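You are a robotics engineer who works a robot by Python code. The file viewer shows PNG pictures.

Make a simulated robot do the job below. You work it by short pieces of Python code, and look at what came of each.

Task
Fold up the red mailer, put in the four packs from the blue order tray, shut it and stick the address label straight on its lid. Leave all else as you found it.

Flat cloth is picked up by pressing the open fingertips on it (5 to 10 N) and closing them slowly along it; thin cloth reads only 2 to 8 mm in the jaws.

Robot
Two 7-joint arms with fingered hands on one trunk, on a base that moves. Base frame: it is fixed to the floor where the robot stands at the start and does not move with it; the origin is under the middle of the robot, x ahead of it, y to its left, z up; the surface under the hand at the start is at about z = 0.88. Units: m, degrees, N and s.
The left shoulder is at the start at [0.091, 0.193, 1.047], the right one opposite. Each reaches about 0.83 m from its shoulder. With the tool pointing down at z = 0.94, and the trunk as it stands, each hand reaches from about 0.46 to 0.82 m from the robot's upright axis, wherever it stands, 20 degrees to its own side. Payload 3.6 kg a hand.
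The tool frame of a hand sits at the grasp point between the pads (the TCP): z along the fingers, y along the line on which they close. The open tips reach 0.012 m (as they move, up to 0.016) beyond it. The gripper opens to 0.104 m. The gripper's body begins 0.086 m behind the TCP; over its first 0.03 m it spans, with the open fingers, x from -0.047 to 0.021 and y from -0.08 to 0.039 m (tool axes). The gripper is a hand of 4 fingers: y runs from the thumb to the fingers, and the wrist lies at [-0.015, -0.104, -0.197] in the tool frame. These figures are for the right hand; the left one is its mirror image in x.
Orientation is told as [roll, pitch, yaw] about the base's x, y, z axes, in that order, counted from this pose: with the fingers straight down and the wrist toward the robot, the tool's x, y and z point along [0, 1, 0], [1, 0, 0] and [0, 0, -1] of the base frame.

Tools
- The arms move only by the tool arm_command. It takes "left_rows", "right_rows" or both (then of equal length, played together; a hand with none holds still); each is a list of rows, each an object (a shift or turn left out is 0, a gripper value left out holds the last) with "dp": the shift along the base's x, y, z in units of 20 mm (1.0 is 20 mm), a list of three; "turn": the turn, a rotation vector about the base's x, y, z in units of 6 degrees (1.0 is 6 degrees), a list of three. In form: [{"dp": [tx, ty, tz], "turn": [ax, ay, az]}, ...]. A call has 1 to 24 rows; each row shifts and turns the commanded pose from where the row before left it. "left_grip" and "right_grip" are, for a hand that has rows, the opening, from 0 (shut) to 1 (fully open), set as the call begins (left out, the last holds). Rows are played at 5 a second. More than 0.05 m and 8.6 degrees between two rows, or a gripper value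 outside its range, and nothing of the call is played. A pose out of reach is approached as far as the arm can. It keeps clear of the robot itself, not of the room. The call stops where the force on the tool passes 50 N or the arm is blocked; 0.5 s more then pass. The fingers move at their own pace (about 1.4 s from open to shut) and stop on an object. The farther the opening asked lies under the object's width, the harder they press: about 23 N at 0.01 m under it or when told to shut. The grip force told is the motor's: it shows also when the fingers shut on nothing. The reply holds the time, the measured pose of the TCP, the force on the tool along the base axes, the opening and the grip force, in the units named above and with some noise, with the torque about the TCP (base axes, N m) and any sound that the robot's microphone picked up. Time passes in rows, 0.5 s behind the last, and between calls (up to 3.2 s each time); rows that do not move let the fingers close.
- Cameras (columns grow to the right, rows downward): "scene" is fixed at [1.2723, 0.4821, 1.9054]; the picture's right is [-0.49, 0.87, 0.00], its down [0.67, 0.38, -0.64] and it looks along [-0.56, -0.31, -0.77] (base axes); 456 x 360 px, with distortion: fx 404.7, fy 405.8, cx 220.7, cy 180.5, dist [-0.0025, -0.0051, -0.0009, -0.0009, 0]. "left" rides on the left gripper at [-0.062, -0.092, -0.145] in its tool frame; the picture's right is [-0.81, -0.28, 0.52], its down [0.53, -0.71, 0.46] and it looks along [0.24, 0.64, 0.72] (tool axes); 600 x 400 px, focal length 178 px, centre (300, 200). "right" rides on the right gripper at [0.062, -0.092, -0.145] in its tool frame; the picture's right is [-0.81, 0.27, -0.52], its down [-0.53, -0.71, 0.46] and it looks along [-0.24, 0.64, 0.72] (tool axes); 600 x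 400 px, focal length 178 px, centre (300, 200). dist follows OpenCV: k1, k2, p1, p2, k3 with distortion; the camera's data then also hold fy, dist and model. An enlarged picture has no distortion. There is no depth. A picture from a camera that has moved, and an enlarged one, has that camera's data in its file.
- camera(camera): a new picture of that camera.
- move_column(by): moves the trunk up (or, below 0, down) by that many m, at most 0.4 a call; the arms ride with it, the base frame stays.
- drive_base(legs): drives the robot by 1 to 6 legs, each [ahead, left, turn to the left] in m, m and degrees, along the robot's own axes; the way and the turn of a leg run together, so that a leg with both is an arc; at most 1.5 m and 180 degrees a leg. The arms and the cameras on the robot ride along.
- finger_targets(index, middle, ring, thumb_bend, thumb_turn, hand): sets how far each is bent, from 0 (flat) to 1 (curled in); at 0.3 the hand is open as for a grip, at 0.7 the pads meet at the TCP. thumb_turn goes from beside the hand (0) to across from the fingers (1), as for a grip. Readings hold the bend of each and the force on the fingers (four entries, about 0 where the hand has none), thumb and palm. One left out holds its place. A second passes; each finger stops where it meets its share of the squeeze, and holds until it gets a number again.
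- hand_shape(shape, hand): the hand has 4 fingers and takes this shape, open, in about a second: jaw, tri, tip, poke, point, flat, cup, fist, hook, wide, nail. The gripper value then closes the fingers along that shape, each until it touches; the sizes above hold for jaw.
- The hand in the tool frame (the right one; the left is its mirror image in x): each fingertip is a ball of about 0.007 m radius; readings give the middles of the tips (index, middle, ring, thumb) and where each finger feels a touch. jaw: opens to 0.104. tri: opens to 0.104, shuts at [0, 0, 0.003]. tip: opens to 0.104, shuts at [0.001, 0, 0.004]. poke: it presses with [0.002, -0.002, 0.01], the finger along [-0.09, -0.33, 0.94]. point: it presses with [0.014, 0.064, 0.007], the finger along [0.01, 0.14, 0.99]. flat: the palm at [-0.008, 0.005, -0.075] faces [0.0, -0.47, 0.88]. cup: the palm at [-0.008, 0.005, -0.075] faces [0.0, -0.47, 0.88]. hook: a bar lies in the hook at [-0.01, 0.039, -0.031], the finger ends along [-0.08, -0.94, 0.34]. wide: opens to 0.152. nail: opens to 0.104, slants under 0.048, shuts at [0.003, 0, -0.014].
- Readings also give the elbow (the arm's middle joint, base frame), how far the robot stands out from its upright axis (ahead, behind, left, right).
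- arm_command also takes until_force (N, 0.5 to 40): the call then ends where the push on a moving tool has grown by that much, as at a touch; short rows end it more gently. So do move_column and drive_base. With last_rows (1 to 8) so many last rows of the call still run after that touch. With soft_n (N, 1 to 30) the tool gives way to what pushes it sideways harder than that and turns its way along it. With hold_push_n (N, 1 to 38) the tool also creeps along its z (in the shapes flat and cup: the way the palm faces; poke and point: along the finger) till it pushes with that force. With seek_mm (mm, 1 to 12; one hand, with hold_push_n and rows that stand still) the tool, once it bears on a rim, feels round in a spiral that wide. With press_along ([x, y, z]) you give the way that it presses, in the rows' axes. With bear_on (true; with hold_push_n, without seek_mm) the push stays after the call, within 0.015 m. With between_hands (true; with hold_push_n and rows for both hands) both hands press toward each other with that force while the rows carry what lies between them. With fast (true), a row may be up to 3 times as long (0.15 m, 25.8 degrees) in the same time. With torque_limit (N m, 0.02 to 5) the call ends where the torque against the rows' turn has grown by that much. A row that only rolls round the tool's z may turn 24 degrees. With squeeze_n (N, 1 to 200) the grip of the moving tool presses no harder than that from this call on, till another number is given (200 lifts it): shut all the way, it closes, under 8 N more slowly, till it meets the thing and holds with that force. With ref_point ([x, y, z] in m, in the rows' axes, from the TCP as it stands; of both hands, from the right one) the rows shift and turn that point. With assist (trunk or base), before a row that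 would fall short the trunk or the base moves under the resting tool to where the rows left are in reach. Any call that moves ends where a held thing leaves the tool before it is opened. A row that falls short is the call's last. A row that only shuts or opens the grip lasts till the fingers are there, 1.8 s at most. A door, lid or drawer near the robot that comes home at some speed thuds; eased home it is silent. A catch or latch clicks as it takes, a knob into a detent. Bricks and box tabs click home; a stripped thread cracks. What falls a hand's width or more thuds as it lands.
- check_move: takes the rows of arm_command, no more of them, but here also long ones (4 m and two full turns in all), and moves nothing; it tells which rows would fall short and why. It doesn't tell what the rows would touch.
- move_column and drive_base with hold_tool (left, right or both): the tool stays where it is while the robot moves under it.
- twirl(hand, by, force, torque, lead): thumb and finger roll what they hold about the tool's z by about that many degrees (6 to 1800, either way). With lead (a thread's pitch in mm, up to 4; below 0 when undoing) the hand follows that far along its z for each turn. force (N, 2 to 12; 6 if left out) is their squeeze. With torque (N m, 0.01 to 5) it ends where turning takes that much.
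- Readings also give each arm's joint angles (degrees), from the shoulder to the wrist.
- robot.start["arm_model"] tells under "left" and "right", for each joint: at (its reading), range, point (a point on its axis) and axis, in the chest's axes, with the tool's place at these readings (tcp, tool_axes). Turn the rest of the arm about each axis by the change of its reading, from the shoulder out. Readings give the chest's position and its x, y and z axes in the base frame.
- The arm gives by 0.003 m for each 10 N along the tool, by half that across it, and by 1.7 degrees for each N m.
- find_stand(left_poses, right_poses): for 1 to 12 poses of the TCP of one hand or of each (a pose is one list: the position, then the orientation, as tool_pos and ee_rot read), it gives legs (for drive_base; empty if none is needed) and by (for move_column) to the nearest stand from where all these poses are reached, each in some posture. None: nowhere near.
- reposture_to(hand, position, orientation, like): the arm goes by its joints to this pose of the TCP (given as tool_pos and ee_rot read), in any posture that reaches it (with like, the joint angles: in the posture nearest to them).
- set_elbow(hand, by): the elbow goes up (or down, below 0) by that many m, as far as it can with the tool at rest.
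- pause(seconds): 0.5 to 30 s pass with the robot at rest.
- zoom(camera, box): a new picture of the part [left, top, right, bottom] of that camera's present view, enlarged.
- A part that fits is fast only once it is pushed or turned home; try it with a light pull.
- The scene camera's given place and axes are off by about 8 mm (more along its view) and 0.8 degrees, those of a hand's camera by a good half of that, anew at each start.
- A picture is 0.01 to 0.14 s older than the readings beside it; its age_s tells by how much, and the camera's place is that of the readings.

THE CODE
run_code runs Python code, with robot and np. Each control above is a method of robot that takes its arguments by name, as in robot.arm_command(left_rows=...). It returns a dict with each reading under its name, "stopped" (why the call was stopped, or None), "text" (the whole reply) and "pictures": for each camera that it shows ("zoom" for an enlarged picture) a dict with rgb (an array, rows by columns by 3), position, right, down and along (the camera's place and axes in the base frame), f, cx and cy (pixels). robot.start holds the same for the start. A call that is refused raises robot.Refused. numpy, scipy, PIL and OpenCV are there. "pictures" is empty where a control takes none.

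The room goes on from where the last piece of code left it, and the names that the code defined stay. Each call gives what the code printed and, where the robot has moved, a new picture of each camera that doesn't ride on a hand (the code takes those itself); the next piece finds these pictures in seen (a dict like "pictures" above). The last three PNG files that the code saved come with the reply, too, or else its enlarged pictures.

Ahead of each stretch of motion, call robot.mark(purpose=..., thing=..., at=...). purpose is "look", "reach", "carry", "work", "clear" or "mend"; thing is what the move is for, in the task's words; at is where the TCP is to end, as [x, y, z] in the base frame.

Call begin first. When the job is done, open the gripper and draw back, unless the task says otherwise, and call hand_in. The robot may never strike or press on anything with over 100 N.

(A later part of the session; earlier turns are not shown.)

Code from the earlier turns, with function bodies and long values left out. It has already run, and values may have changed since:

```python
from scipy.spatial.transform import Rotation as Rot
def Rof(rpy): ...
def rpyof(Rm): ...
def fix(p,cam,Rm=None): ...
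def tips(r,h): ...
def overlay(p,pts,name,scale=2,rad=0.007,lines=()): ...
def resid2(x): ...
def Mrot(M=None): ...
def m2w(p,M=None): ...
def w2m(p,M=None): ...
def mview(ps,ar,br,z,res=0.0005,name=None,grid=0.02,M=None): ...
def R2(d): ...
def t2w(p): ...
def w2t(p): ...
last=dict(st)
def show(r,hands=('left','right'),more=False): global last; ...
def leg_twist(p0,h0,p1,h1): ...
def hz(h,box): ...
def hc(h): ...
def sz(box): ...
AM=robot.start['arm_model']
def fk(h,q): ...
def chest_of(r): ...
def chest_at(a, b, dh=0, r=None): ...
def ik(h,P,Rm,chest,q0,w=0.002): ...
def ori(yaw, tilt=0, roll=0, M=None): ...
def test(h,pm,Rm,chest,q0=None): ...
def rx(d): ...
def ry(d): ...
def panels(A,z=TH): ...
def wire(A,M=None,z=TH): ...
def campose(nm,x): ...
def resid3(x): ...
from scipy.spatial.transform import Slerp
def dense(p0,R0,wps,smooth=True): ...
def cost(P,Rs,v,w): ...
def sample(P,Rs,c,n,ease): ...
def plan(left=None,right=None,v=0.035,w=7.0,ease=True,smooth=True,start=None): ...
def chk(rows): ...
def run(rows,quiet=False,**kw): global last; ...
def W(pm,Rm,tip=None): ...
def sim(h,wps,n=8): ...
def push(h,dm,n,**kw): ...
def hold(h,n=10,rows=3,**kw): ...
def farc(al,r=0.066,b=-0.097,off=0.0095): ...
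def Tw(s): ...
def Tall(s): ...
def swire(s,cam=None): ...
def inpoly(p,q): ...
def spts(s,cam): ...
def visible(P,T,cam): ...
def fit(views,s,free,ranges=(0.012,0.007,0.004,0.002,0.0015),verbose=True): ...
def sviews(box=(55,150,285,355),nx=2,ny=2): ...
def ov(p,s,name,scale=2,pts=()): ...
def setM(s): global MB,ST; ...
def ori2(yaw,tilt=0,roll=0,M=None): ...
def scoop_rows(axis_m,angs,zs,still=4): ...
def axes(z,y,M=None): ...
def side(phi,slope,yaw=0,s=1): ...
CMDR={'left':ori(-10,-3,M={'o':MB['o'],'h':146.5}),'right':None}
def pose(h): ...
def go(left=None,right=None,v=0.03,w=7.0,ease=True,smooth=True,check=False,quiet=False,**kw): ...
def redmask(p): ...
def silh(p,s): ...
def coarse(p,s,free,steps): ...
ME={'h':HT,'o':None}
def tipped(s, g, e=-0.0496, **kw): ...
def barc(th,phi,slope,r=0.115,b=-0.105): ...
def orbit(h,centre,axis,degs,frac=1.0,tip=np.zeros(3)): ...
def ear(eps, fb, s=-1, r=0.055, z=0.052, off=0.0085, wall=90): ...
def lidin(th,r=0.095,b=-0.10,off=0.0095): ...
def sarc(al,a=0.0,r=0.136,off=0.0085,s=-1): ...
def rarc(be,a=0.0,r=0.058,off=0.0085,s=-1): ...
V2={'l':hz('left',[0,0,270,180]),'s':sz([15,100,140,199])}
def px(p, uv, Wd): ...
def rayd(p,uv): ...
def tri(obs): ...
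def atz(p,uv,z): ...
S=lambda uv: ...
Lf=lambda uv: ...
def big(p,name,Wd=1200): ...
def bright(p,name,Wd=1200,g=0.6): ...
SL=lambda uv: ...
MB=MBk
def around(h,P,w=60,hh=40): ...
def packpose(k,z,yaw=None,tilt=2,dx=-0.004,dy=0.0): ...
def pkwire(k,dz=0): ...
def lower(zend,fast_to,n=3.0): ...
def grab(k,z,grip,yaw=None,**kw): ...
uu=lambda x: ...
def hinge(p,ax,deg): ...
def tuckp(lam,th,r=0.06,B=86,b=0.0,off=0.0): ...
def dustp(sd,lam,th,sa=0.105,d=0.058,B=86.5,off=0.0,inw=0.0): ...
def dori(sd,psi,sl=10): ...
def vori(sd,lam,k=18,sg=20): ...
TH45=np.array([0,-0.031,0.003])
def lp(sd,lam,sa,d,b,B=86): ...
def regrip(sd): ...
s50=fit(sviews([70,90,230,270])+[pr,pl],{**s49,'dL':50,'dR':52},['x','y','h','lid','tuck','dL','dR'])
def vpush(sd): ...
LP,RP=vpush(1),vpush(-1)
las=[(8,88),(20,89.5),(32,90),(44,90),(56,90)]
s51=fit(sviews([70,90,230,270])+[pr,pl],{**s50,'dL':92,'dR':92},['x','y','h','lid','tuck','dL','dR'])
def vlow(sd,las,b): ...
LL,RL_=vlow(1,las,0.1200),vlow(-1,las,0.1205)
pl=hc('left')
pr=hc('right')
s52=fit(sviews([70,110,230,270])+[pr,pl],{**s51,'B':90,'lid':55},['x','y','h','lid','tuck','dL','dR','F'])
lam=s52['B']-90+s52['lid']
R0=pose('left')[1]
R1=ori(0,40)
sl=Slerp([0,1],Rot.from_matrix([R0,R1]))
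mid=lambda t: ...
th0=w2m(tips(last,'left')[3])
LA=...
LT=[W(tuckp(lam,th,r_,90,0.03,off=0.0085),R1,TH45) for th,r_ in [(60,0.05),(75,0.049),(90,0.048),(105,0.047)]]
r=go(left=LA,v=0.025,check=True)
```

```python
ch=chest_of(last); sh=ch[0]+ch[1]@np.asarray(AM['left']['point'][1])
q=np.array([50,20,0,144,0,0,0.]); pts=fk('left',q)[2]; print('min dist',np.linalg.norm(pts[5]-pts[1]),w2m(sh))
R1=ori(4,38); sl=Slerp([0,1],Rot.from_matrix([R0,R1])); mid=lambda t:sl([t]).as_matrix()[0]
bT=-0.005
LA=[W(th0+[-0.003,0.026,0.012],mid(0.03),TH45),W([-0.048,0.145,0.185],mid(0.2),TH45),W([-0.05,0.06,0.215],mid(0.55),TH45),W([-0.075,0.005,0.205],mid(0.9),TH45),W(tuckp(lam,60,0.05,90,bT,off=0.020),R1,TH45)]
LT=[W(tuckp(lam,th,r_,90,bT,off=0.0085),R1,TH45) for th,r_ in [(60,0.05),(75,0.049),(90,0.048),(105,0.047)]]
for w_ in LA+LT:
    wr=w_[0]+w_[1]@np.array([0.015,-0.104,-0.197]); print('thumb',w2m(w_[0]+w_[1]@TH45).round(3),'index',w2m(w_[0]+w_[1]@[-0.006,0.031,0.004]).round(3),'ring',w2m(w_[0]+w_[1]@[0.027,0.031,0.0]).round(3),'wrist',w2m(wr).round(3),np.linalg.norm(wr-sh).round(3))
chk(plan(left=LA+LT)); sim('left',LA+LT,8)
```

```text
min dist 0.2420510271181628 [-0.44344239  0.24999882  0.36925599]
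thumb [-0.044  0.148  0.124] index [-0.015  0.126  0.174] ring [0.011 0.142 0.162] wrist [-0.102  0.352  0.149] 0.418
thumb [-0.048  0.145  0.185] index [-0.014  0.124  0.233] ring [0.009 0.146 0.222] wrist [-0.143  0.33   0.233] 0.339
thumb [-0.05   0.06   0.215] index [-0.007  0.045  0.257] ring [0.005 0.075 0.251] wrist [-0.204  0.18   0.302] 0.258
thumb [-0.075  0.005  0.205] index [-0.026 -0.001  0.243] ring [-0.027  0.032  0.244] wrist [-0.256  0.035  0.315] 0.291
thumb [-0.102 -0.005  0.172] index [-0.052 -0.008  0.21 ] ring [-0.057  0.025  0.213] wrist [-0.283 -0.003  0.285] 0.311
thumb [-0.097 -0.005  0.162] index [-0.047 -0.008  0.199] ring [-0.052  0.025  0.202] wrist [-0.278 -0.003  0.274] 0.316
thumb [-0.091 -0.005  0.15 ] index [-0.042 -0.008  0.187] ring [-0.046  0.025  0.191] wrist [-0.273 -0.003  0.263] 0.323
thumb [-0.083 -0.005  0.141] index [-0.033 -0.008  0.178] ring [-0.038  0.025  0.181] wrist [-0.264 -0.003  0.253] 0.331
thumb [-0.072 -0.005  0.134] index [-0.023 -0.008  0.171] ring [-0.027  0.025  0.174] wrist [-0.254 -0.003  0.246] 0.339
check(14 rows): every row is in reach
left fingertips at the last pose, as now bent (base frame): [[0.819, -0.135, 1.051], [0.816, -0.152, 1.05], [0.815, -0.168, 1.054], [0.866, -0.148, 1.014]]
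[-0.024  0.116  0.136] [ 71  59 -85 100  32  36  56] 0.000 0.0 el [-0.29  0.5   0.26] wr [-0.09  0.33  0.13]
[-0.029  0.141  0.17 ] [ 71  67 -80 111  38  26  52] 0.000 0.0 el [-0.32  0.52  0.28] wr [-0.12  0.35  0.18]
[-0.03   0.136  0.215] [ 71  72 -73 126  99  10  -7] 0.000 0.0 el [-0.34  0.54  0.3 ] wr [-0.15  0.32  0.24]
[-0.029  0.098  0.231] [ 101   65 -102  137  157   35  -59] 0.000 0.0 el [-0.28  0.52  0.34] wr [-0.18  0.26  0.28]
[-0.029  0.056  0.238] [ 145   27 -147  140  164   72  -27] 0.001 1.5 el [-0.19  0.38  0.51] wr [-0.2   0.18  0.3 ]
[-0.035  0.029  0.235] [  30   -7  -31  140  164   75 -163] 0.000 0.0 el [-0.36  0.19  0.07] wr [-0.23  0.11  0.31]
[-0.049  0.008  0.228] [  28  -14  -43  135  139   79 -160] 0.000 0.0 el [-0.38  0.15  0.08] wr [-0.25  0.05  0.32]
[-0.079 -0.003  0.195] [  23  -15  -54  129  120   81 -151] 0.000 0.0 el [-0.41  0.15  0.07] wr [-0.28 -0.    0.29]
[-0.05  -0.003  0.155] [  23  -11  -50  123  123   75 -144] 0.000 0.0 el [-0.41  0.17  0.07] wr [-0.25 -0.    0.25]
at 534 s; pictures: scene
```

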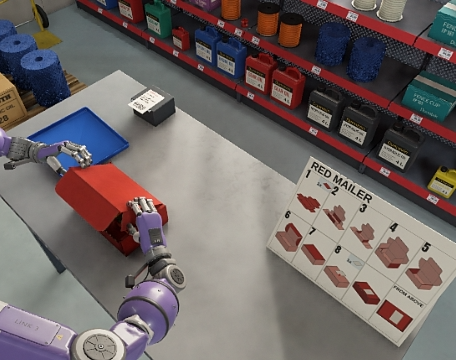

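```python
LX=[W(th0+[-0.003,0.026,0.012],R0,TH45),W([-0.045,0.165,0.215],R0,TH45)]
robot.mark(purpose='reach',thing='tuck flap of the red mailer',at=LA[-1][0].tolist())
r=go(left=LX,v=0.025,check=True); show(r,['right'])
q1=np.asarray(r['left_joint angles'],float); ch=chest_of(r)
tgt=W([-0.088,-0.003,0.212],R1,TH45)
for like in ([50,0,-45,125,-20,-90,45],[70,15,-75,130,-10,-95,70],[90,25,-100,130,5,-100,85]):
    q2,ep,er,pts=ik('left',tgt[0],tgt[1],ch,np.array(like,float)); print('q2',q2.round(),ep,er,'elbow',w2m(pts[3]).round(2))
    for t in np.linspace(0,1,9):
        p,Rm,pts=fk('left',q1+(q2-q1)*t); p=ch[0]+ch[1]@p; Rm=ch[1]@Rm; pts=pts@ch[1].T+ch[0]
        print('  ',w2m(p+Rm@TH45).round(3),w2m(p+Rm@[0,0.04,0]).round(3),'cam',w2m(p+Rm@[-0.062,-0.092,-0.145]).round(2),'wr',w2m(pts[5]).round(2))
pl=hc('left'); pr=hc('right')
s53=fit(sviews([70,110,230,270])+[pr,pl],{**s52,'dL':89},['x','y','h','lid','tuck','F'])
ov(pl,s53,'a.png')
```

```text
t=536.1 stop=None
 left M[-0.0286  0.1583  0.2384] rpy[-45.5 -52.2 136.6] F[-0.2 -0.1 -1. ] w0.0464 ff[0.1, 0.0, 0.1, 0.0, 0.0, 0.0] j[ 83  71 -84 110  27  32  72] el[-0.32  0.54  0.31]
  left joints allow a turn about the tool's z of: [360.0, -30.0]
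t=536.1 stop=None
 right M[-0.0248 -0.1132  0.1344] rpy[  45.6  -52.4 -163.3] F[ 0.2 -2.6  1.9] w0.0460 ff[1.4, 0.0, 0.1, 0.0, 1.2, 0.1] j[ 77  65 -91  88  25  54  68] el[-0.32 -0.41  0.29]
  left joints allow a turn about the tool's z of: [360.0, -30.0]
q2 [  51.   -5.  -61.  130.  -45. -108.   40.] 1.1471999472036861e-07 0.00017334142204792596 elbow [-0.27  0.2   0.11]
   [-0.044  0.166  0.212] [-0.007  0.147  0.269] cam [-0.15  0.3   0.25] wr [-0.1   0.37  0.23]
   [-0.037  0.105  0.16 ] [-0.002  0.075  0.214] cam [-0.15  0.22  0.22] wr [-0.09  0.3   0.22]
   [-0.032  0.052  0.128] [-0.001  0.015  0.18 ] cam [-0.15  0.15  0.2 ] wr [-0.11  0.23  0.21]
   [-0.026  0.007  0.119] [ 0.002 -0.033  0.17 ] cam [-0.16  0.09  0.18] wr [-0.13  0.17  0.21]
   [-0.023 -0.026  0.131] [ 0.005 -0.065  0.183] cam [-0.17  0.03  0.18] wr [-0.15  0.12  0.22]
   [-0.023 -0.044  0.156] [ 0.007 -0.078  0.21 ] cam [-0.19 -0.01  0.2 ] wr [-0.18  0.07  0.24]
   [-0.032 -0.043  0.185] [ 0.005 -0.069  0.24 ] cam [-0.2  -0.05  0.22] wr [-0.22  0.04  0.26]
   [-0.052 -0.026  0.206] [-0.007 -0.039  0.259] cam [-0.21 -0.07  0.26] wr [-0.24  0.01  0.29]
   [-0.088 -0.003  0.212] [-0.034  0.001  0.258] cam [-0.22 -0.07  0.29] wr [-0.27 -0.    0.32]
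q2 [  61.    0.  -67.  130.  -37. -115.   50.] 2.88051326068226e-07 0.00046777492312677664 elbow [-0.23  0.22  0.14]
   [-0.044  0.166  0.212] [-0.007  0.147  0.269] cam [-0.15  0.3   0.25] wr [-0.1   0.37  0.23]
   [-0.033  0.11   0.162] [0.004 0.081 0.216] cam [-0.14  0.23  0.23] wr [-0.09  0.31  0.22]
   [-0.024  0.062  0.131] [0.011 0.027 0.181] cam [-0.15  0.16  0.21] wr [-0.1   0.24  0.22]
   [-0.017  0.023  0.12 ] [ 0.018 -0.015  0.169] cam [-0.15  0.1   0.19] wr [-0.12  0.18  0.22]
   [-0.012 -0.007  0.128] [ 0.023 -0.044  0.178] cam [-0.16  0.04  0.19] wr [-0.14  0.13  0.23]
   [-0.014 -0.024  0.151] [ 0.023 -0.057  0.202] cam [-0.18 -0.    0.21] wr [-0.17  0.08  0.25]
   [-0.025 -0.028  0.178] [ 0.016 -0.052  0.23 ] cam [-0.19 -0.04  0.23] wr [-0.21  0.04  0.27]
   [-0.05  -0.018  0.201] [-0.002 -0.03   0.252] cam [-0.2  -0.06  0.26] wr [-0.24  0.02  0.29]
   [-0.088 -0.003  0.212] [-0.034  0.001  0.258] cam [-0.22 -0.07  0.29] wr [-0.27 -0.    0.32]
q2 [ 128.    1. -112.  130.   37. -115.  132.] 5.545824785201919e-07 0.0010169965615894972 elbow [-0.14  0.22  0.46]
   [-0.044  0.166  0.212] [-0.007  0.147  0.269] cam [-0.15  0.3   0.25] wr [-0.1   0.37  0.23]
   [-0.032  0.102  0.202] [0.017 0.081 0.249] cam [-0.13  0.23  0.27] wr [-0.08  0.3   0.25]
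   [-0.033  0.046  0.192] [0.024 0.023 0.228] cam [-0.12  0.15  0.29] wr [-0.09  0.24  0.27]
   [-0.044  0.001  0.181] [ 0.019 -0.022  0.206] cam [-0.12  0.09  0.3 ] wr [-0.1   0.18  0.29]
   [-0.058 -0.028  0.17 ] [ 0.008 -0.048  0.188] cam [-0.14  0.03  0.31] wr [-0.12  0.12  0.31]
   [-0.072 -0.04   0.163] [-0.004 -0.054  0.179] cam [-0.16 -0.02  0.31] wr [-0.15  0.08  0.32]
   [-0.081 -0.037  0.164] [-0.013 -0.043  0.184] cam [-0.18 -0.05  0.3 ] wr [-0.19  0.04  0.33]
   [-0.085 -0.022  0.179] [-0.021 -0.022  0.21 ] cam [-0.2  -0.07  0.3 ] wr [-0.23  0.01  0.33]
   [-0.088 -0.003  0.212] [-0.034  0.001  0.258] cam [-0.22 -0.07  0.29] wr [-0.27 -0.    0.32]
fit: {'x': 0.7936, 'y': -0.1376, 'h': 166.5, 'lid': 54.4, 'tuck': 60.6, 'F': 86.8}
  inliers {'F': '68/69', 'base': '4/15', 'dL': '26/47', 'dR': '30/43', 'eBL': '0/1', 'eBR': '3/16', 'eFL': '2/13', 'eFR': '13/19', 'iL': '2/3', 'iR': '3/16', 'oL': '10/21', 'oR': '48/69', 'tuck': '113/155'}
at 536 s; pictures: scene, a.png
```

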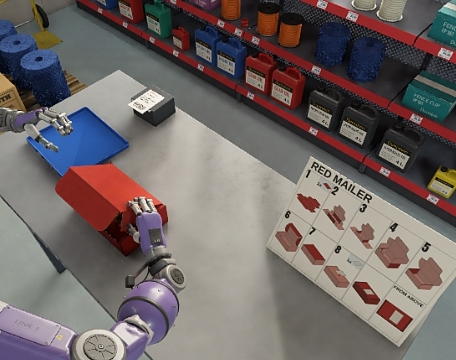

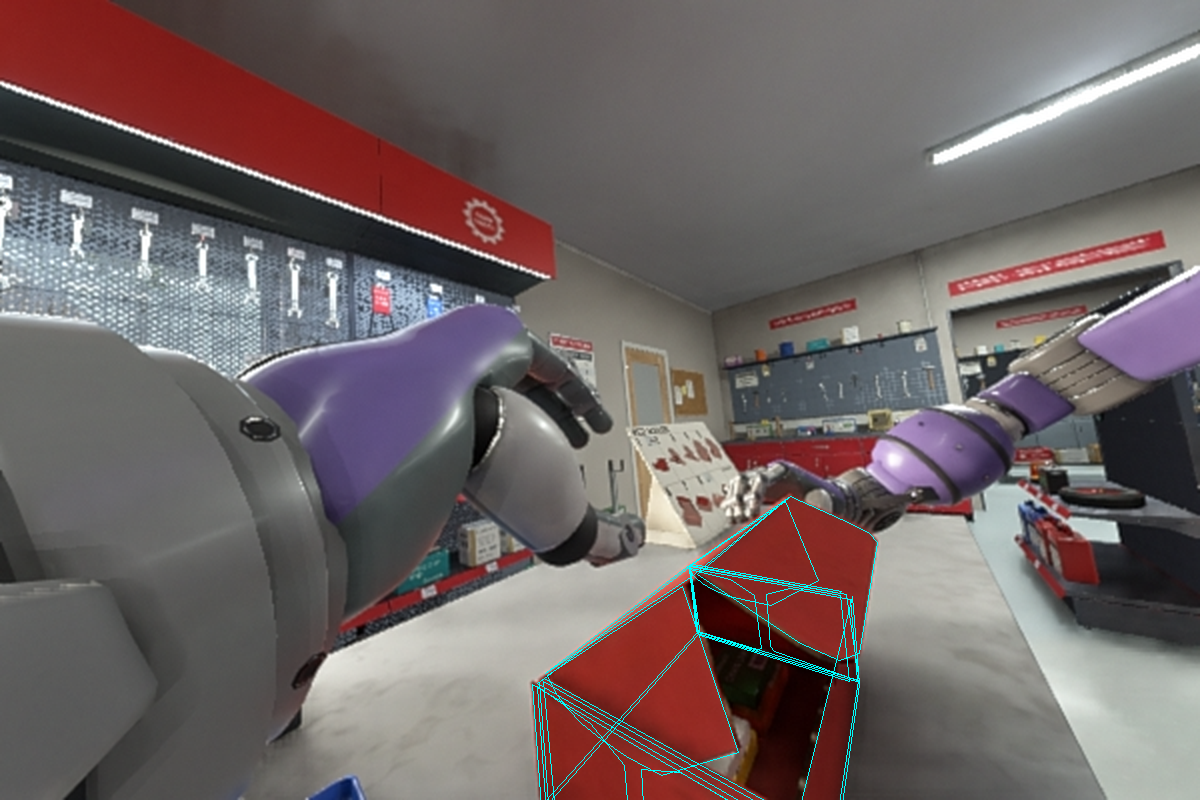

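```python
setM(s53); lam=s53['B']-90+s53['lid']
R1=axes([0.5,-0.707,-0.5],[0.707,0,0.707]); sl=Slerp([0,1],Rot.from_matrix([R0,R1])); mid=lambda t:sl([t]).as_matrix()[0]
bT=0.035
LA=[W([-0.075,0.10,0.203],mid(0.5),TH45),W(tuckp(lam,60,0.05,90,bT,off=0.019),R1,TH45)]
LT=[W(tuckp(lam,th,r_,90,bT,off=0.0085),R1,TH45) for th,r_ in [(60,0.05),(75,0.049),(90,0.048),(104,0.047)]]
LD=[W(tuckp(la,104,0.047,90,bT,off=0.0085),R1,TH45) for la in (61,68)]
for w_ in LA+LT+LD:
    wr=w_[0]+w_[1]@np.array([0.015,-0.104,-0.197]); print('thumb',w2m(w_[0]+w_[1]@TH45).round(3),'index',w2m(w_[0]+w_[1]@[-0.006,0.031,0.004]).round(3),'ring',w2m(w_[0]+w_[1]@[0.027,0.031,0.0]).round(3),'wrist',w2m(wr).round(3),np.linalg.norm(wr-sh).round(3))
c=chk(plan(left=LA+LT+LD+[W([-0.108,bT,0.046],R1,TH45)])); sim('left',LA+LT+LD,6)
assert 'every row' in c['text']
r=go(left=LA,v=0.02,w=6,check=True); show(r,['right'])
pl=hc('left'); pr=hc('right')
s54=fit(sviews([70,110,230,270])+[pr,pl],s53,['x','y','h','lid','tuck','F'])
ov(pl,s54,'a.png'); ov(hz('right',[150,150,330,300]),s54,'c.png')
```

```text
thumb [-0.075  0.1    0.203] index [-0.039  0.086  0.252] ring [-0.017  0.107  0.238] wrist [-0.177  0.285  0.233] 0.302
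thumb [-0.101  0.035  0.172] index [-0.06   0.03   0.218] ring [-0.045  0.056  0.204] wrist [-0.245  0.187  0.213] 0.26
thumb [-0.097  0.035  0.162] index [-0.055  0.03   0.209] ring [-0.041  0.056  0.194] wrist [-0.241  0.187  0.203] 0.269
thumb [-0.091  0.035  0.151] index [-0.05   0.03   0.197] ring [-0.035  0.056  0.183] wrist [-0.235  0.187  0.192] 0.281
thumb [-0.083  0.035  0.141] index [-0.041  0.03   0.188] ring [-0.027  0.056  0.173] wrist [-0.227  0.187  0.182] 0.293
thumb [-0.073  0.035  0.135] index [-0.032  0.03   0.181] ring [-0.017  0.056  0.167] wrist [-0.217  0.187  0.176] 0.304
thumb [-0.078  0.035  0.116] index [-0.037  0.03   0.163] ring [-0.022  0.056  0.148] wrist [-0.222  0.187  0.157] 0.313
thumb [-0.081  0.035  0.097] index [-0.04   0.03   0.143] ring [-0.025  0.056  0.129] wrist [-0.225  0.187  0.138] 0.324
check(10 rows): every row is in reach
left fingertips at the last pose, as now bent (base frame): [[0.853, -0.182, 0.974], [0.842, -0.192, 0.965], [0.832, -0.204, 0.96], [0.891, -0.196, 0.928]]
[-0.028  0.158  0.238] [ 83  71 -84 110  27  32  72] 0.000 0.0 el [-0.32  0.53  0.31] wr [-0.1   0.37  0.23]
[-0.044  0.124  0.234] [ 64  70 -65 123  50  14  45] 0.000 0.0 el [-0.34  0.53  0.28] wr [-0.14  0.33  0.23]
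[-0.059  0.09   0.226] [ 28  49 -26 133  41 -14  38] 0.000 0.0 el [-0.38  0.48  0.16] wr [-0.19  0.28  0.23]
[-0.075  0.051  0.211] [ 19  28 -23 139  21 -30  38] 0.000 0.0 el [-0.42  0.39  0.09] wr [-0.23  0.22  0.22]
[-0.076  0.037  0.185] [ 13  19 -25 138  10 -32  36] 0.000 0.0 el [-0.45  0.34  0.07] wr [-0.24  0.19  0.2 ]
[-0.053  0.037  0.157] [ 15  20 -26 131  11 -25  36] 0.000 0.0 el [-0.44  0.34  0.07] wr [-0.22  0.19  0.17]
[-0.061  0.037  0.12 ] [ 11  20 -26 126  10 -17  35] 0.000 0.0 el [-0.46  0.35  0.07] wr [-0.23  0.19  0.14]
t=539.3 stop=None
 left M[-0.0802  0.0358  0.1968] rpy[-44.6 -44.7 166.2] F[ 0.7 -0.2  0. ] w0.0464 ff[0.1, 0.1, 0.1, 0.0, 0.0, 0.0] j[ 68  52 -86 141 141  54 -61] el[-0.28  0.47  0.23]
  left joints allow a turn about the tool's z of: [50.0, -20.0]
t=539.3 stop=None
 right M[-0.0249 -0.1132  0.1343] rpy[  45.5  -52.3 -163.5] F[-0.1 -1.7  0.5] w0.0460 ff[1.6, 0.0, 0.0, 0.1, 0.8, 0.0] j[ 77  65 -91  88  25  54  68] el[-0.32 -0.41  0.29]
  left joints allow a turn about the tool's z of: [50.0, -20.0]
fit: {'x': 0.7925, 'y': -0.1382, 'h': 166.2, 'lid': 54.8, 'tuck': 58.3, 'F': 86.4}
  inliers {'F': '82/95', 'base': '6/11', 'dL': '11/29', 'dR': '33/56', 'eBL': '0/1', 'eBR': '0/1', 'eFL': '1/10', 'eFR': '11/15', 'iL': '3/5', 'iR': '4/11', 'oL': '7/8', 'oR': '47/65', 'tuck': '114/144'}
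at 539 s; pictures: scene, a.png, c.png
```

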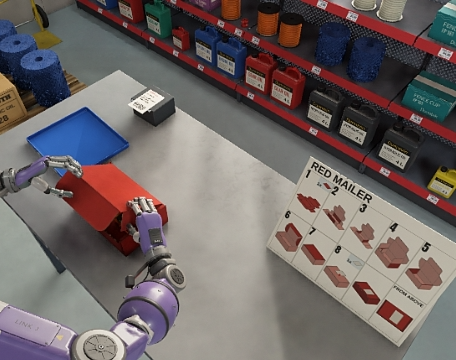

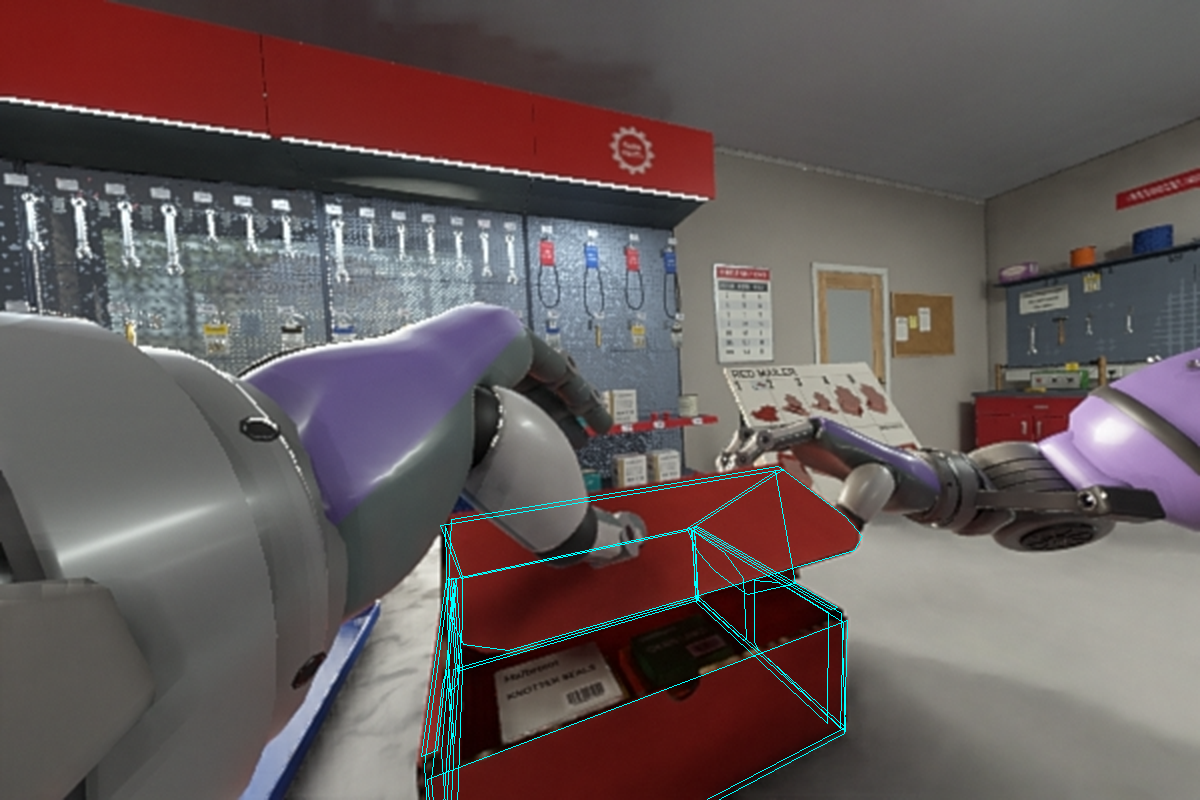

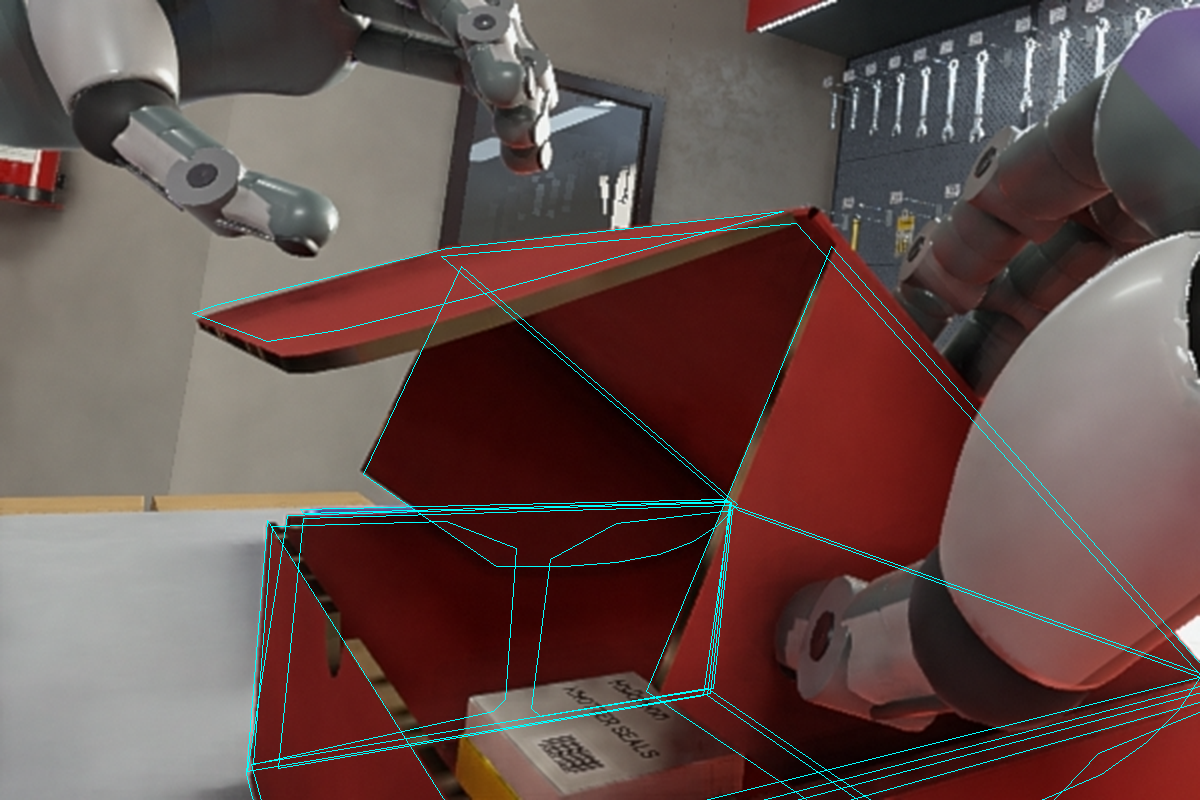

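```python
robot.mark(purpose='work',thing='tuck flap of the red mailer',at=LT[-1][0].tolist())
r=go(left=LT,v=0.006,check=True,until_force=9); show(r,['right'])
pl=hc('left'); pr=hc('right')
s55=fit(sviews([70,110,230,270])+[pr,pl],{**s54,'tuck':101},['x','y','h','lid','tuck','F'])
ov(hz('left',[200,210,450,400]),s55,'a.png'); p=hz('right',[150,150,330,330]); ov(p,s55,'c.png'); bright(hz('right',[170,220,260,310]),'b.png',900,0.7)
```

```text
t=542.0 stop=None
 left M[-0.0547  0.0382  0.16  ] rpy[-45.2 -45.  166.7] F[-1.5  0.1  1.7] w0.0464 ff[0.0, 0.0, 0.2, 0.1, 2.7, 0.0] j[ 65  50 -85 131 134  48 -53] el[-0.28  0.47  0.22]
  left joints allow a turn about the tool's z of: [200.0, -50.0]
t=542.0 stop=None
 right M[-0.0251 -0.1129  0.1343] rpy[  45.6  -52.4 -163.3] F[ 0.6 -0.9  0.5] w0.0471 ff[0.1, 0.0, 0.0, 0.0, 0.8, 0.1] j[ 77  65 -91  88  25  54  68] el[-0.32 -0.41  0.29]
  left joints allow a turn about the tool's z of: [200.0, -50.0]
fit: {'x': 0.7806, 'y': -0.1351, 'h': 162.7, 'lid': 56.7, 'tuck': 84.6, 'F': 86.8}
  inliers {'F': '76/91', 'base': '4/5', 'dL': '7/13', 'dR': '20/31', 'eBL': '1/1', 'eBR': '1/1', 'eFL': '2/8', 'eFR': '10/16', 'iL': '5/10', 'iR': '4/8', 'oL': '15/17', 'oR': '51/68', 'tuck': '140/173'}
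at 542 s; pictures: scene, a.png, c.png, b.png
```

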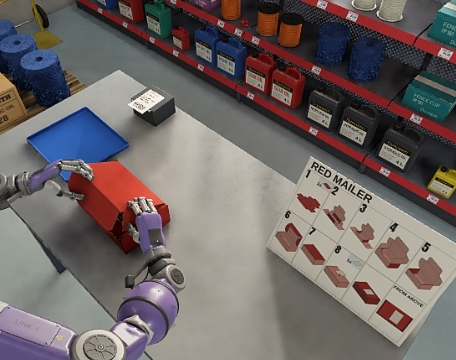

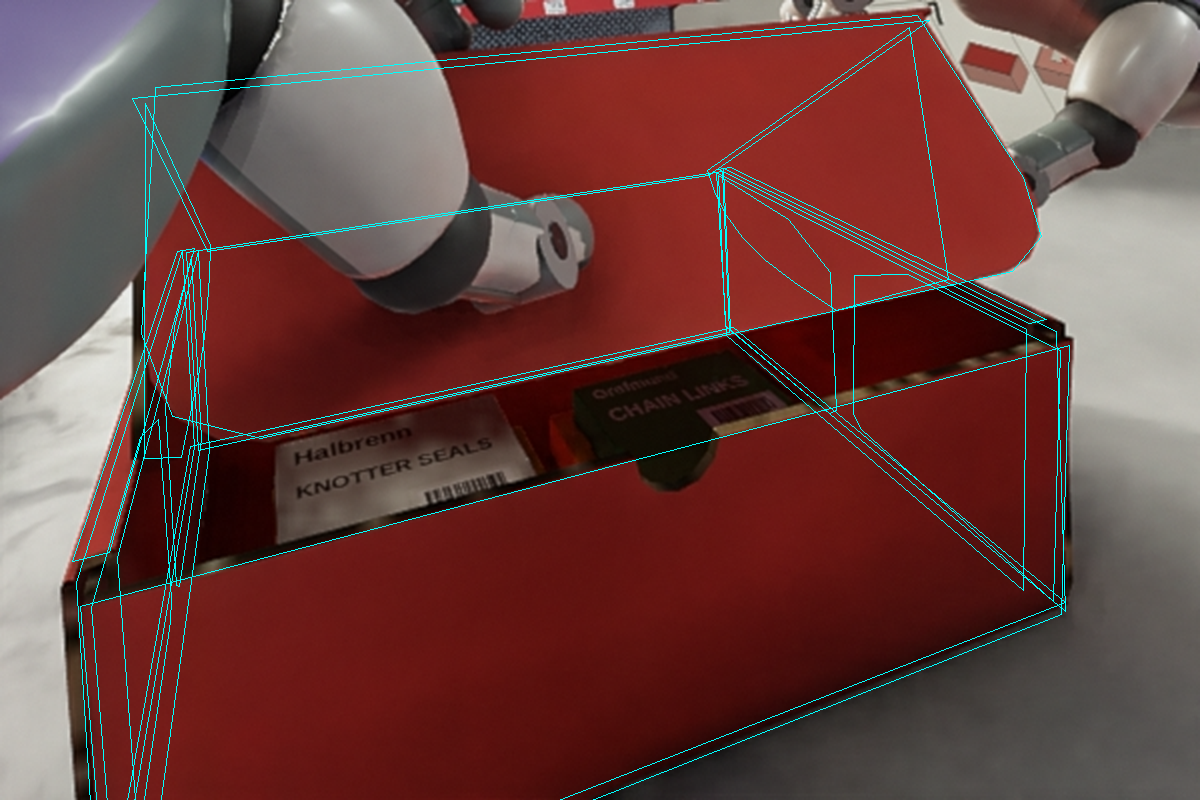

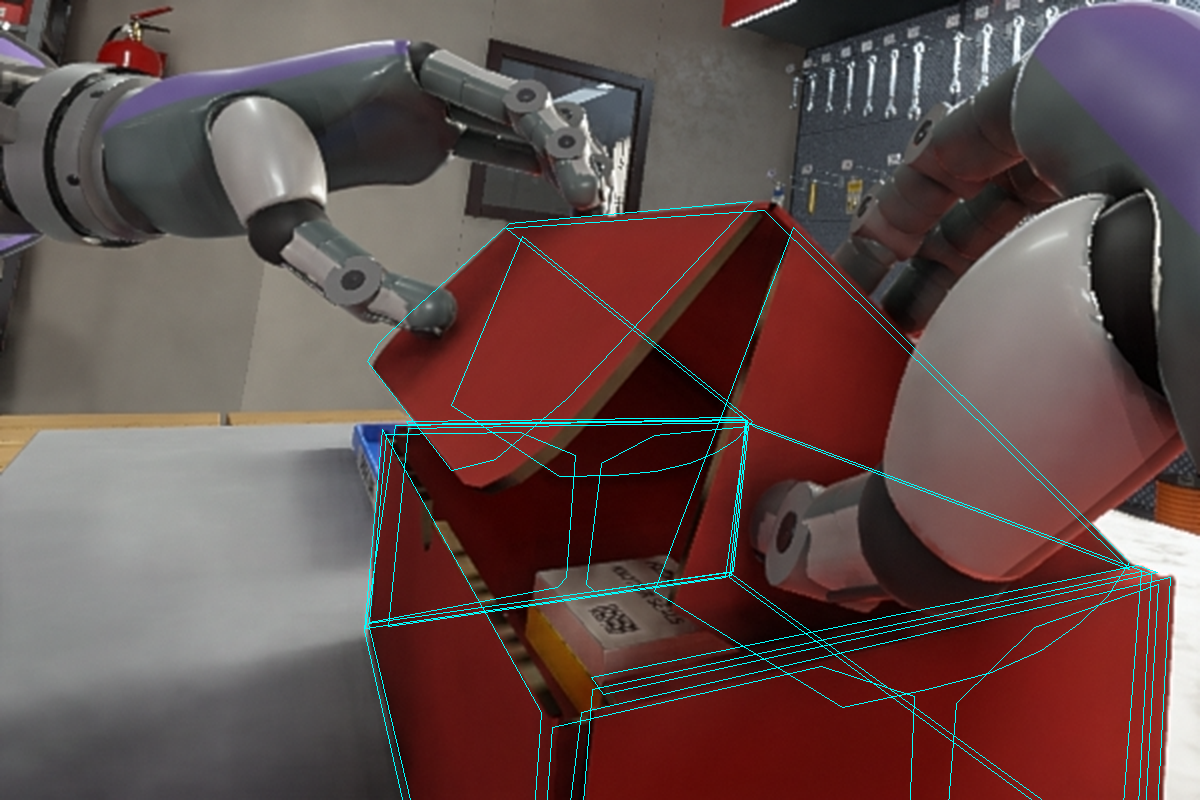

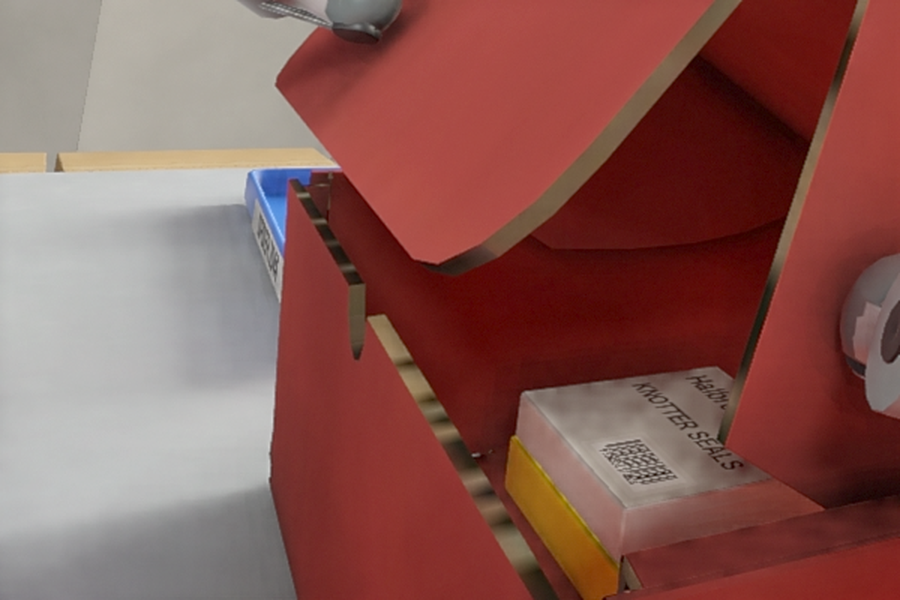

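```python
import inspect
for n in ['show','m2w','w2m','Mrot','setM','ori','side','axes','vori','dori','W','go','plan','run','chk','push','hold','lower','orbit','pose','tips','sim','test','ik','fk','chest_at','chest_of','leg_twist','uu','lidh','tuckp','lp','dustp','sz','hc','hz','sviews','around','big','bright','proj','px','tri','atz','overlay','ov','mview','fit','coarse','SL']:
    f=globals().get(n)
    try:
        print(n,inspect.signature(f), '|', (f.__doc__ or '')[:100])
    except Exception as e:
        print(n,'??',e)
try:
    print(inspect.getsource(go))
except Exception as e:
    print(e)
setM(s55); print(s55); print(MB, ME)
print(last['text'])
p=sz([70,110,230,270]); p2=hz('right',[150,150,330,330]); p3=hc('left')
```

```text
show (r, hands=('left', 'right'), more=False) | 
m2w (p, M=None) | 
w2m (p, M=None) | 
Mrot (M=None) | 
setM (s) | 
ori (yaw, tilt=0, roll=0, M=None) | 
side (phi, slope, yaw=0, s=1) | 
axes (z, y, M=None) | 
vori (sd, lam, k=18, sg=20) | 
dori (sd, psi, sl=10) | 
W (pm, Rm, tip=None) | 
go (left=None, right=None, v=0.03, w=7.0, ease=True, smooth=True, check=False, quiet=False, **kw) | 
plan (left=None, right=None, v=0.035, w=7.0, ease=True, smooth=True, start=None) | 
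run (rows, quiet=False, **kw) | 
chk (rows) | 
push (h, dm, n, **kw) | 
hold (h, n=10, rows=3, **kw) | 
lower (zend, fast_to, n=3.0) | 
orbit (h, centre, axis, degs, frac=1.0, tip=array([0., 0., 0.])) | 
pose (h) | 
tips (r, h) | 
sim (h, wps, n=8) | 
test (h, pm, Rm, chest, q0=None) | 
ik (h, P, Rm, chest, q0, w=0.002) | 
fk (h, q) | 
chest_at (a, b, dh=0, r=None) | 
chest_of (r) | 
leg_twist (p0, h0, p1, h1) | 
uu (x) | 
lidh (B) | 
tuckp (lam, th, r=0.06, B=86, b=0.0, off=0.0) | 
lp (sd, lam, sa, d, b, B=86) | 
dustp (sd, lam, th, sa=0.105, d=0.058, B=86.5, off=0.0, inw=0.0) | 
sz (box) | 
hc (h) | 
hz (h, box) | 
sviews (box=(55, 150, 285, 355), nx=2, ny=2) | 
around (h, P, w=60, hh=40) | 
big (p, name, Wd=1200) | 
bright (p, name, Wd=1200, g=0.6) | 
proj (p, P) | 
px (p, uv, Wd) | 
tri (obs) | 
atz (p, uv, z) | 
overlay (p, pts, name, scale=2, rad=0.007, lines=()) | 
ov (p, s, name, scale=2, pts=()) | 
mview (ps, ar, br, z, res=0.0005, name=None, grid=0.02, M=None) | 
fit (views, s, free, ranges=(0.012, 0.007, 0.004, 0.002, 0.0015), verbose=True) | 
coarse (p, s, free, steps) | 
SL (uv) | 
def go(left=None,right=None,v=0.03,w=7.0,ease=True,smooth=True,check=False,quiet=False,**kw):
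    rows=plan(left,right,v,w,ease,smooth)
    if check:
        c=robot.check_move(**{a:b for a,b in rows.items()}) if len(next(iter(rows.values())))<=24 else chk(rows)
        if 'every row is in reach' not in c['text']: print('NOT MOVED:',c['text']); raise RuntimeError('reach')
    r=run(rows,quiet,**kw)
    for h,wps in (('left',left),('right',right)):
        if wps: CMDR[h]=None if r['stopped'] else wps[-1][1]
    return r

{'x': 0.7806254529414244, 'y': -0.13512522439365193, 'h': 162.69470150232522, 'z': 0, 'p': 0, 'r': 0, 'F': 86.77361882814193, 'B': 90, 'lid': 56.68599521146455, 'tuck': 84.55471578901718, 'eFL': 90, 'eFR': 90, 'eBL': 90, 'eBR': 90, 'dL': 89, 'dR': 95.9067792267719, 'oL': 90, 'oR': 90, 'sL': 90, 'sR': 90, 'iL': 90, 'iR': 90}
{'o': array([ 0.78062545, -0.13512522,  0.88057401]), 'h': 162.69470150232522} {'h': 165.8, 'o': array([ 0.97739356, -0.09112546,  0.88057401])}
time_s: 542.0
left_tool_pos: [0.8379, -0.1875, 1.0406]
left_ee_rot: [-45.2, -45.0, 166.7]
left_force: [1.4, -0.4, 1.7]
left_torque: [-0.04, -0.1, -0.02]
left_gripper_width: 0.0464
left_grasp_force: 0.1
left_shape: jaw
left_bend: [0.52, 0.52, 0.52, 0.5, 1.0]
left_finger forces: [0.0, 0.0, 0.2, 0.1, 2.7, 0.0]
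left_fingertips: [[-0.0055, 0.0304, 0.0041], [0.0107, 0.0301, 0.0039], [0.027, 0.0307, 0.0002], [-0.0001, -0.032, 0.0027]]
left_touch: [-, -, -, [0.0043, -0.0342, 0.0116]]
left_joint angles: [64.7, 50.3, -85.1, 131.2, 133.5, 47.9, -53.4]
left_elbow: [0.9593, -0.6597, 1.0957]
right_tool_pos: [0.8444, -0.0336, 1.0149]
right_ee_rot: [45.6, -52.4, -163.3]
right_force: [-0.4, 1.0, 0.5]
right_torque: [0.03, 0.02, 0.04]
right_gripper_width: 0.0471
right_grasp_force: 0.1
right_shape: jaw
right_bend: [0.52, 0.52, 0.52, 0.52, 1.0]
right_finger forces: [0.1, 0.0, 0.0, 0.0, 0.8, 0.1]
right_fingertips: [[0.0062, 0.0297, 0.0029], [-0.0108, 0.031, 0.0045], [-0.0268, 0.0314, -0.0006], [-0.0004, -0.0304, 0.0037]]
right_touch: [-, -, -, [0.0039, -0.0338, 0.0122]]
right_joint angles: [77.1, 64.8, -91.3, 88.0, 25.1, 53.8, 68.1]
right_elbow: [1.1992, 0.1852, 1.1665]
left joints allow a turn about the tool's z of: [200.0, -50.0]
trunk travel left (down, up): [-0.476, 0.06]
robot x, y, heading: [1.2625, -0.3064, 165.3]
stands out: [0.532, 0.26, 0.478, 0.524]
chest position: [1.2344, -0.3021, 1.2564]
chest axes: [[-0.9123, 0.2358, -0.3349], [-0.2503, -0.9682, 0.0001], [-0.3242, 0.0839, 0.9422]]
at 542 s; pictures: 1017_zoom.png, 1018_zoom.png
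```

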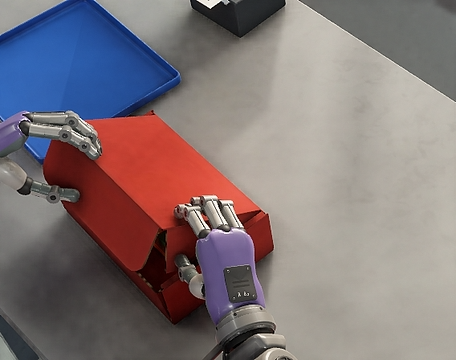

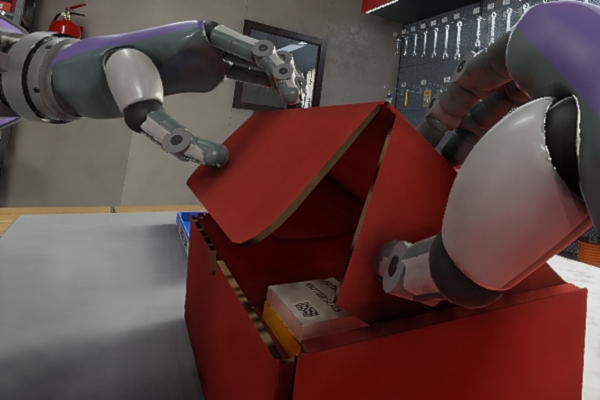

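```python
setM(s55)
print('R tips',np.array([w2m(t) for t in tips(last,'right')]).round(4))
print('L tips',np.array([w2m(t) for t in tips(last,'left')]).round(4))
pR,RR=pose('right'); print(Mrot().T@RR)
TH75=np.array([0,-0.047,0.003])
tgt=W([-0.042,-0.1235,0.0945],RR,TH75); print(w2m(tgt[0]),w2m(pR))
robot.mark(purpose='work',thing='red mailer: hold it down by its right wall',at=tgt[0].tolist())
r=go(right=[tgt],v=0.006,right_grip=0.75,until_force=6)
print('R tips',np.array([w2m(t) for t in tips(last,'right')]).round(4), last['right_touch'])
p2=hz('right',[200,150,380,330])
```

```text
R tips [[-0.0208 -0.1015  0.1593]
 [-0.0054 -0.1041  0.1523]
 [ 0.0082 -0.1128  0.1478]
 [-0.0455 -0.123   0.1085]]
L tips [[-0.0491  0.0277  0.1822]
 [-0.0421  0.0397  0.174 ]
 [-0.0363  0.0543  0.1681]
 [-0.0914  0.0295  0.1361]]
[[-0.86056386  0.50580171  0.05995389]
 [ 0.26342568  0.34123562  0.90231101]
 [ 0.43593205  0.79228964 -0.4268962 ]]
[-0.01840718 -0.11016886  0.1330183 ] [-0.03068767 -0.11590009  0.13432599]
t=543.2 stop=None
 right M[-0.0183 -0.1093  0.1331] rpy[  45.6  -52.4 -163.3] F[-0.4 -1.  -0.4] w0.0775 ff[0.0, 0.1, 0.0, 0.1, 0.9, 0.0] j[ 78  63 -91  86  25  54  69] el[-0.29 -0.43  0.28]
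  right joints allow a turn about the tool's z of: [240.0, -360.0]
R tips [[ 0.0004 -0.0883  0.1703]
 [ 0.0146 -0.0922  0.1629]
 [ 0.0283 -0.1003  0.1589]
 [-0.0422 -0.1234  0.0937]] [None, None, None, [0.0021, -0.0465, 0.0096]]
at 543 s; pictures: scene, 1021_zoom.png
```

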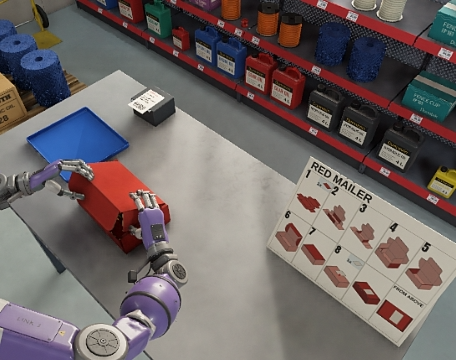

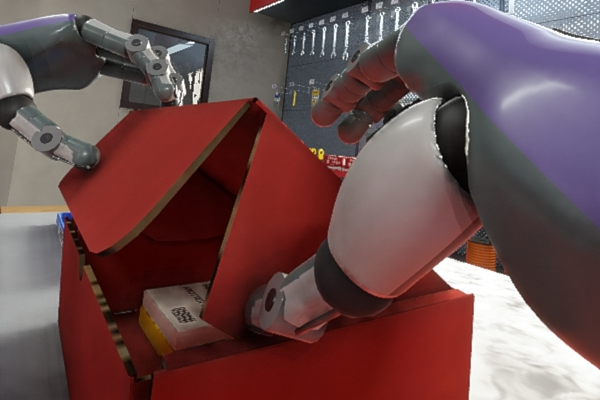

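```python
r=hold('right',15,rows=4,press_along=[0,0,-1])
print('R tips',np.array([w2m(t) for t in tips(last,'right')]).round(4), last['right_touch'])
p2=hz('right',[200,150,380,330])
```

```text
t=544.5 stop=None
 right M[-0.0176 -0.1111  0.1229] rpy[  45.8  -52.2 -163.4] F[-1.  -4.5 12.3] w0.0743 ff[0.0, 0.0, 0.1, 0.0, 12.9, 0.0] j[ 77  62 -91  83  25  55  69] el[-0.29 -0.42  0.27]
  right joints allow a turn about the tool's z of: [240.0, -360.0]
R tips [[ 0.0012 -0.09    0.1601]
 [ 0.0153 -0.094   0.1525]
 [ 0.0291 -0.102   0.1485]
 [-0.0413 -0.12    0.0928]] [None, None, None, [-0.0015, -0.0427, 0.0105]]
at 545 s; pictures: scene, 1024_zoom.png
```

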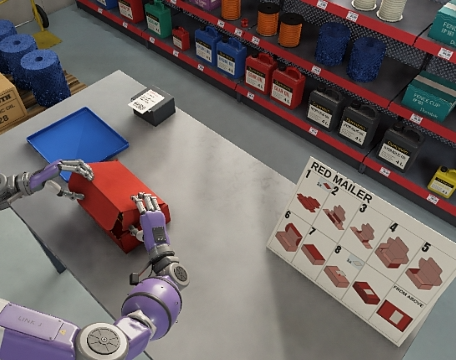

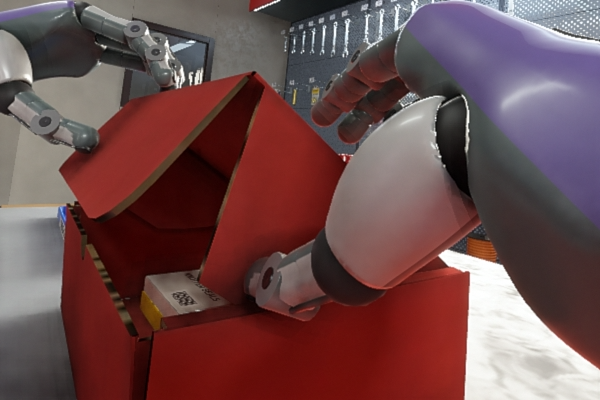

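```python
s56=fit(sviews([70,110,230,270])+[hc('right'),hc('left')],s55,['x','y','h','lid','tuck','F'])
setM(s56)
R1=axes(z=(0.5,-0.707,-0.5),y=(0.707,0,0.707))
la=57
wp=[W(tuckp(la,95,0.05,90,0.024,off=0.0085),R1,TH45),W(tuckp(la,104,0.049,90,0.02,off=0.0085),R1,TH45)]
robot.mark(purpose='work',thing='red mailer: fold the tuck flap in',at=wp[-1][0].tolist())
r=go(left=wp,v=0.004,check=True,until_force=14)
show(last)
s57=fit(sviews([70,110,230,270])+[hc('right'),hc('left')],{**s56,'tuck':102},['x','y','h','lid','tuck','F'])
p2=hz('right',[150,150,330,330])
```

```text
fit: {'x': 0.7794, 'y': -0.1355, 'h': 162.7, 'lid': 56.8, 'tuck': 84.2, 'F': 87.2}
  inliers {'F': '73/88', 'base': '7/13', 'dL': '18/24', 'dR': '20/34', 'eBL': '1/2', 'eBR': '1/1', 'eFL': '5/9', 'eFR': '9/21', 'iL': '4/11', 'iR': '3/7', 'oL': '11/20', 'oR': '55/60', 'tuck': '140/161'}
t=546.5 stop=None
 left M[-0.0555  0.021   0.1481] rpy[-45.3 -44.9 162.9] F[-4.7  0.9  2.3] w0.0471 ff[0.0, 0.0, 0.0, 0.0, 3.4, 0.1] j[ 66  49 -84 125 131  41 -49] el[-0.32  0.44  0.21]
  left joints allow a turn about the tool's z of: [200.0, -40.0]
t=546.5 stop=None
 left M[-0.0555  0.021   0.1481] rpy[-45.3 -44.9 162.9] F[-4.7  0.9  2.3] w0.0471 ff[0.0, 0.0, 0.0, 0.0, 3.4, 0.1] j[ 66  49 -84 125 131  41 -49] el[-0.32  0.44  0.21]
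 right M[-0.0198 -0.1093  0.1263] rpy[  46.1  -52.3 -163.7] F[-2.1 -1.  14. ] w0.0764 ff[0.0, 0.0, 0.0, 0.0, 13.7, 0.1] j[ 77  62 -91  84  25  54  69] el[-0.3  -0.42  0.27]
  left joints allow a turn about the tool's z of: [200.0, -40.0]
fit: {'x': 0.7786, 'y': -0.1364, 'h': 162.8, 'lid': 58.1, 'tuck': 103.5, 'F': 86.1}
  inliers {'F': '106/109', 'base': '6/13', 'dL': '5/12', 'dR': '23/35', 'eBL': '4/6', 'eBR': '0/1', 'eFL': '4/14', 'eFR': '14/18', 'iL': '9/15', 'iR': '6/7', 'oL': '13/16', 'oR': '42/66', 'tuck': '152/174'}
at 546 s; pictures: scene, 1036_zoom.png, 1037_zoom.png, 1040_zoom.png
```

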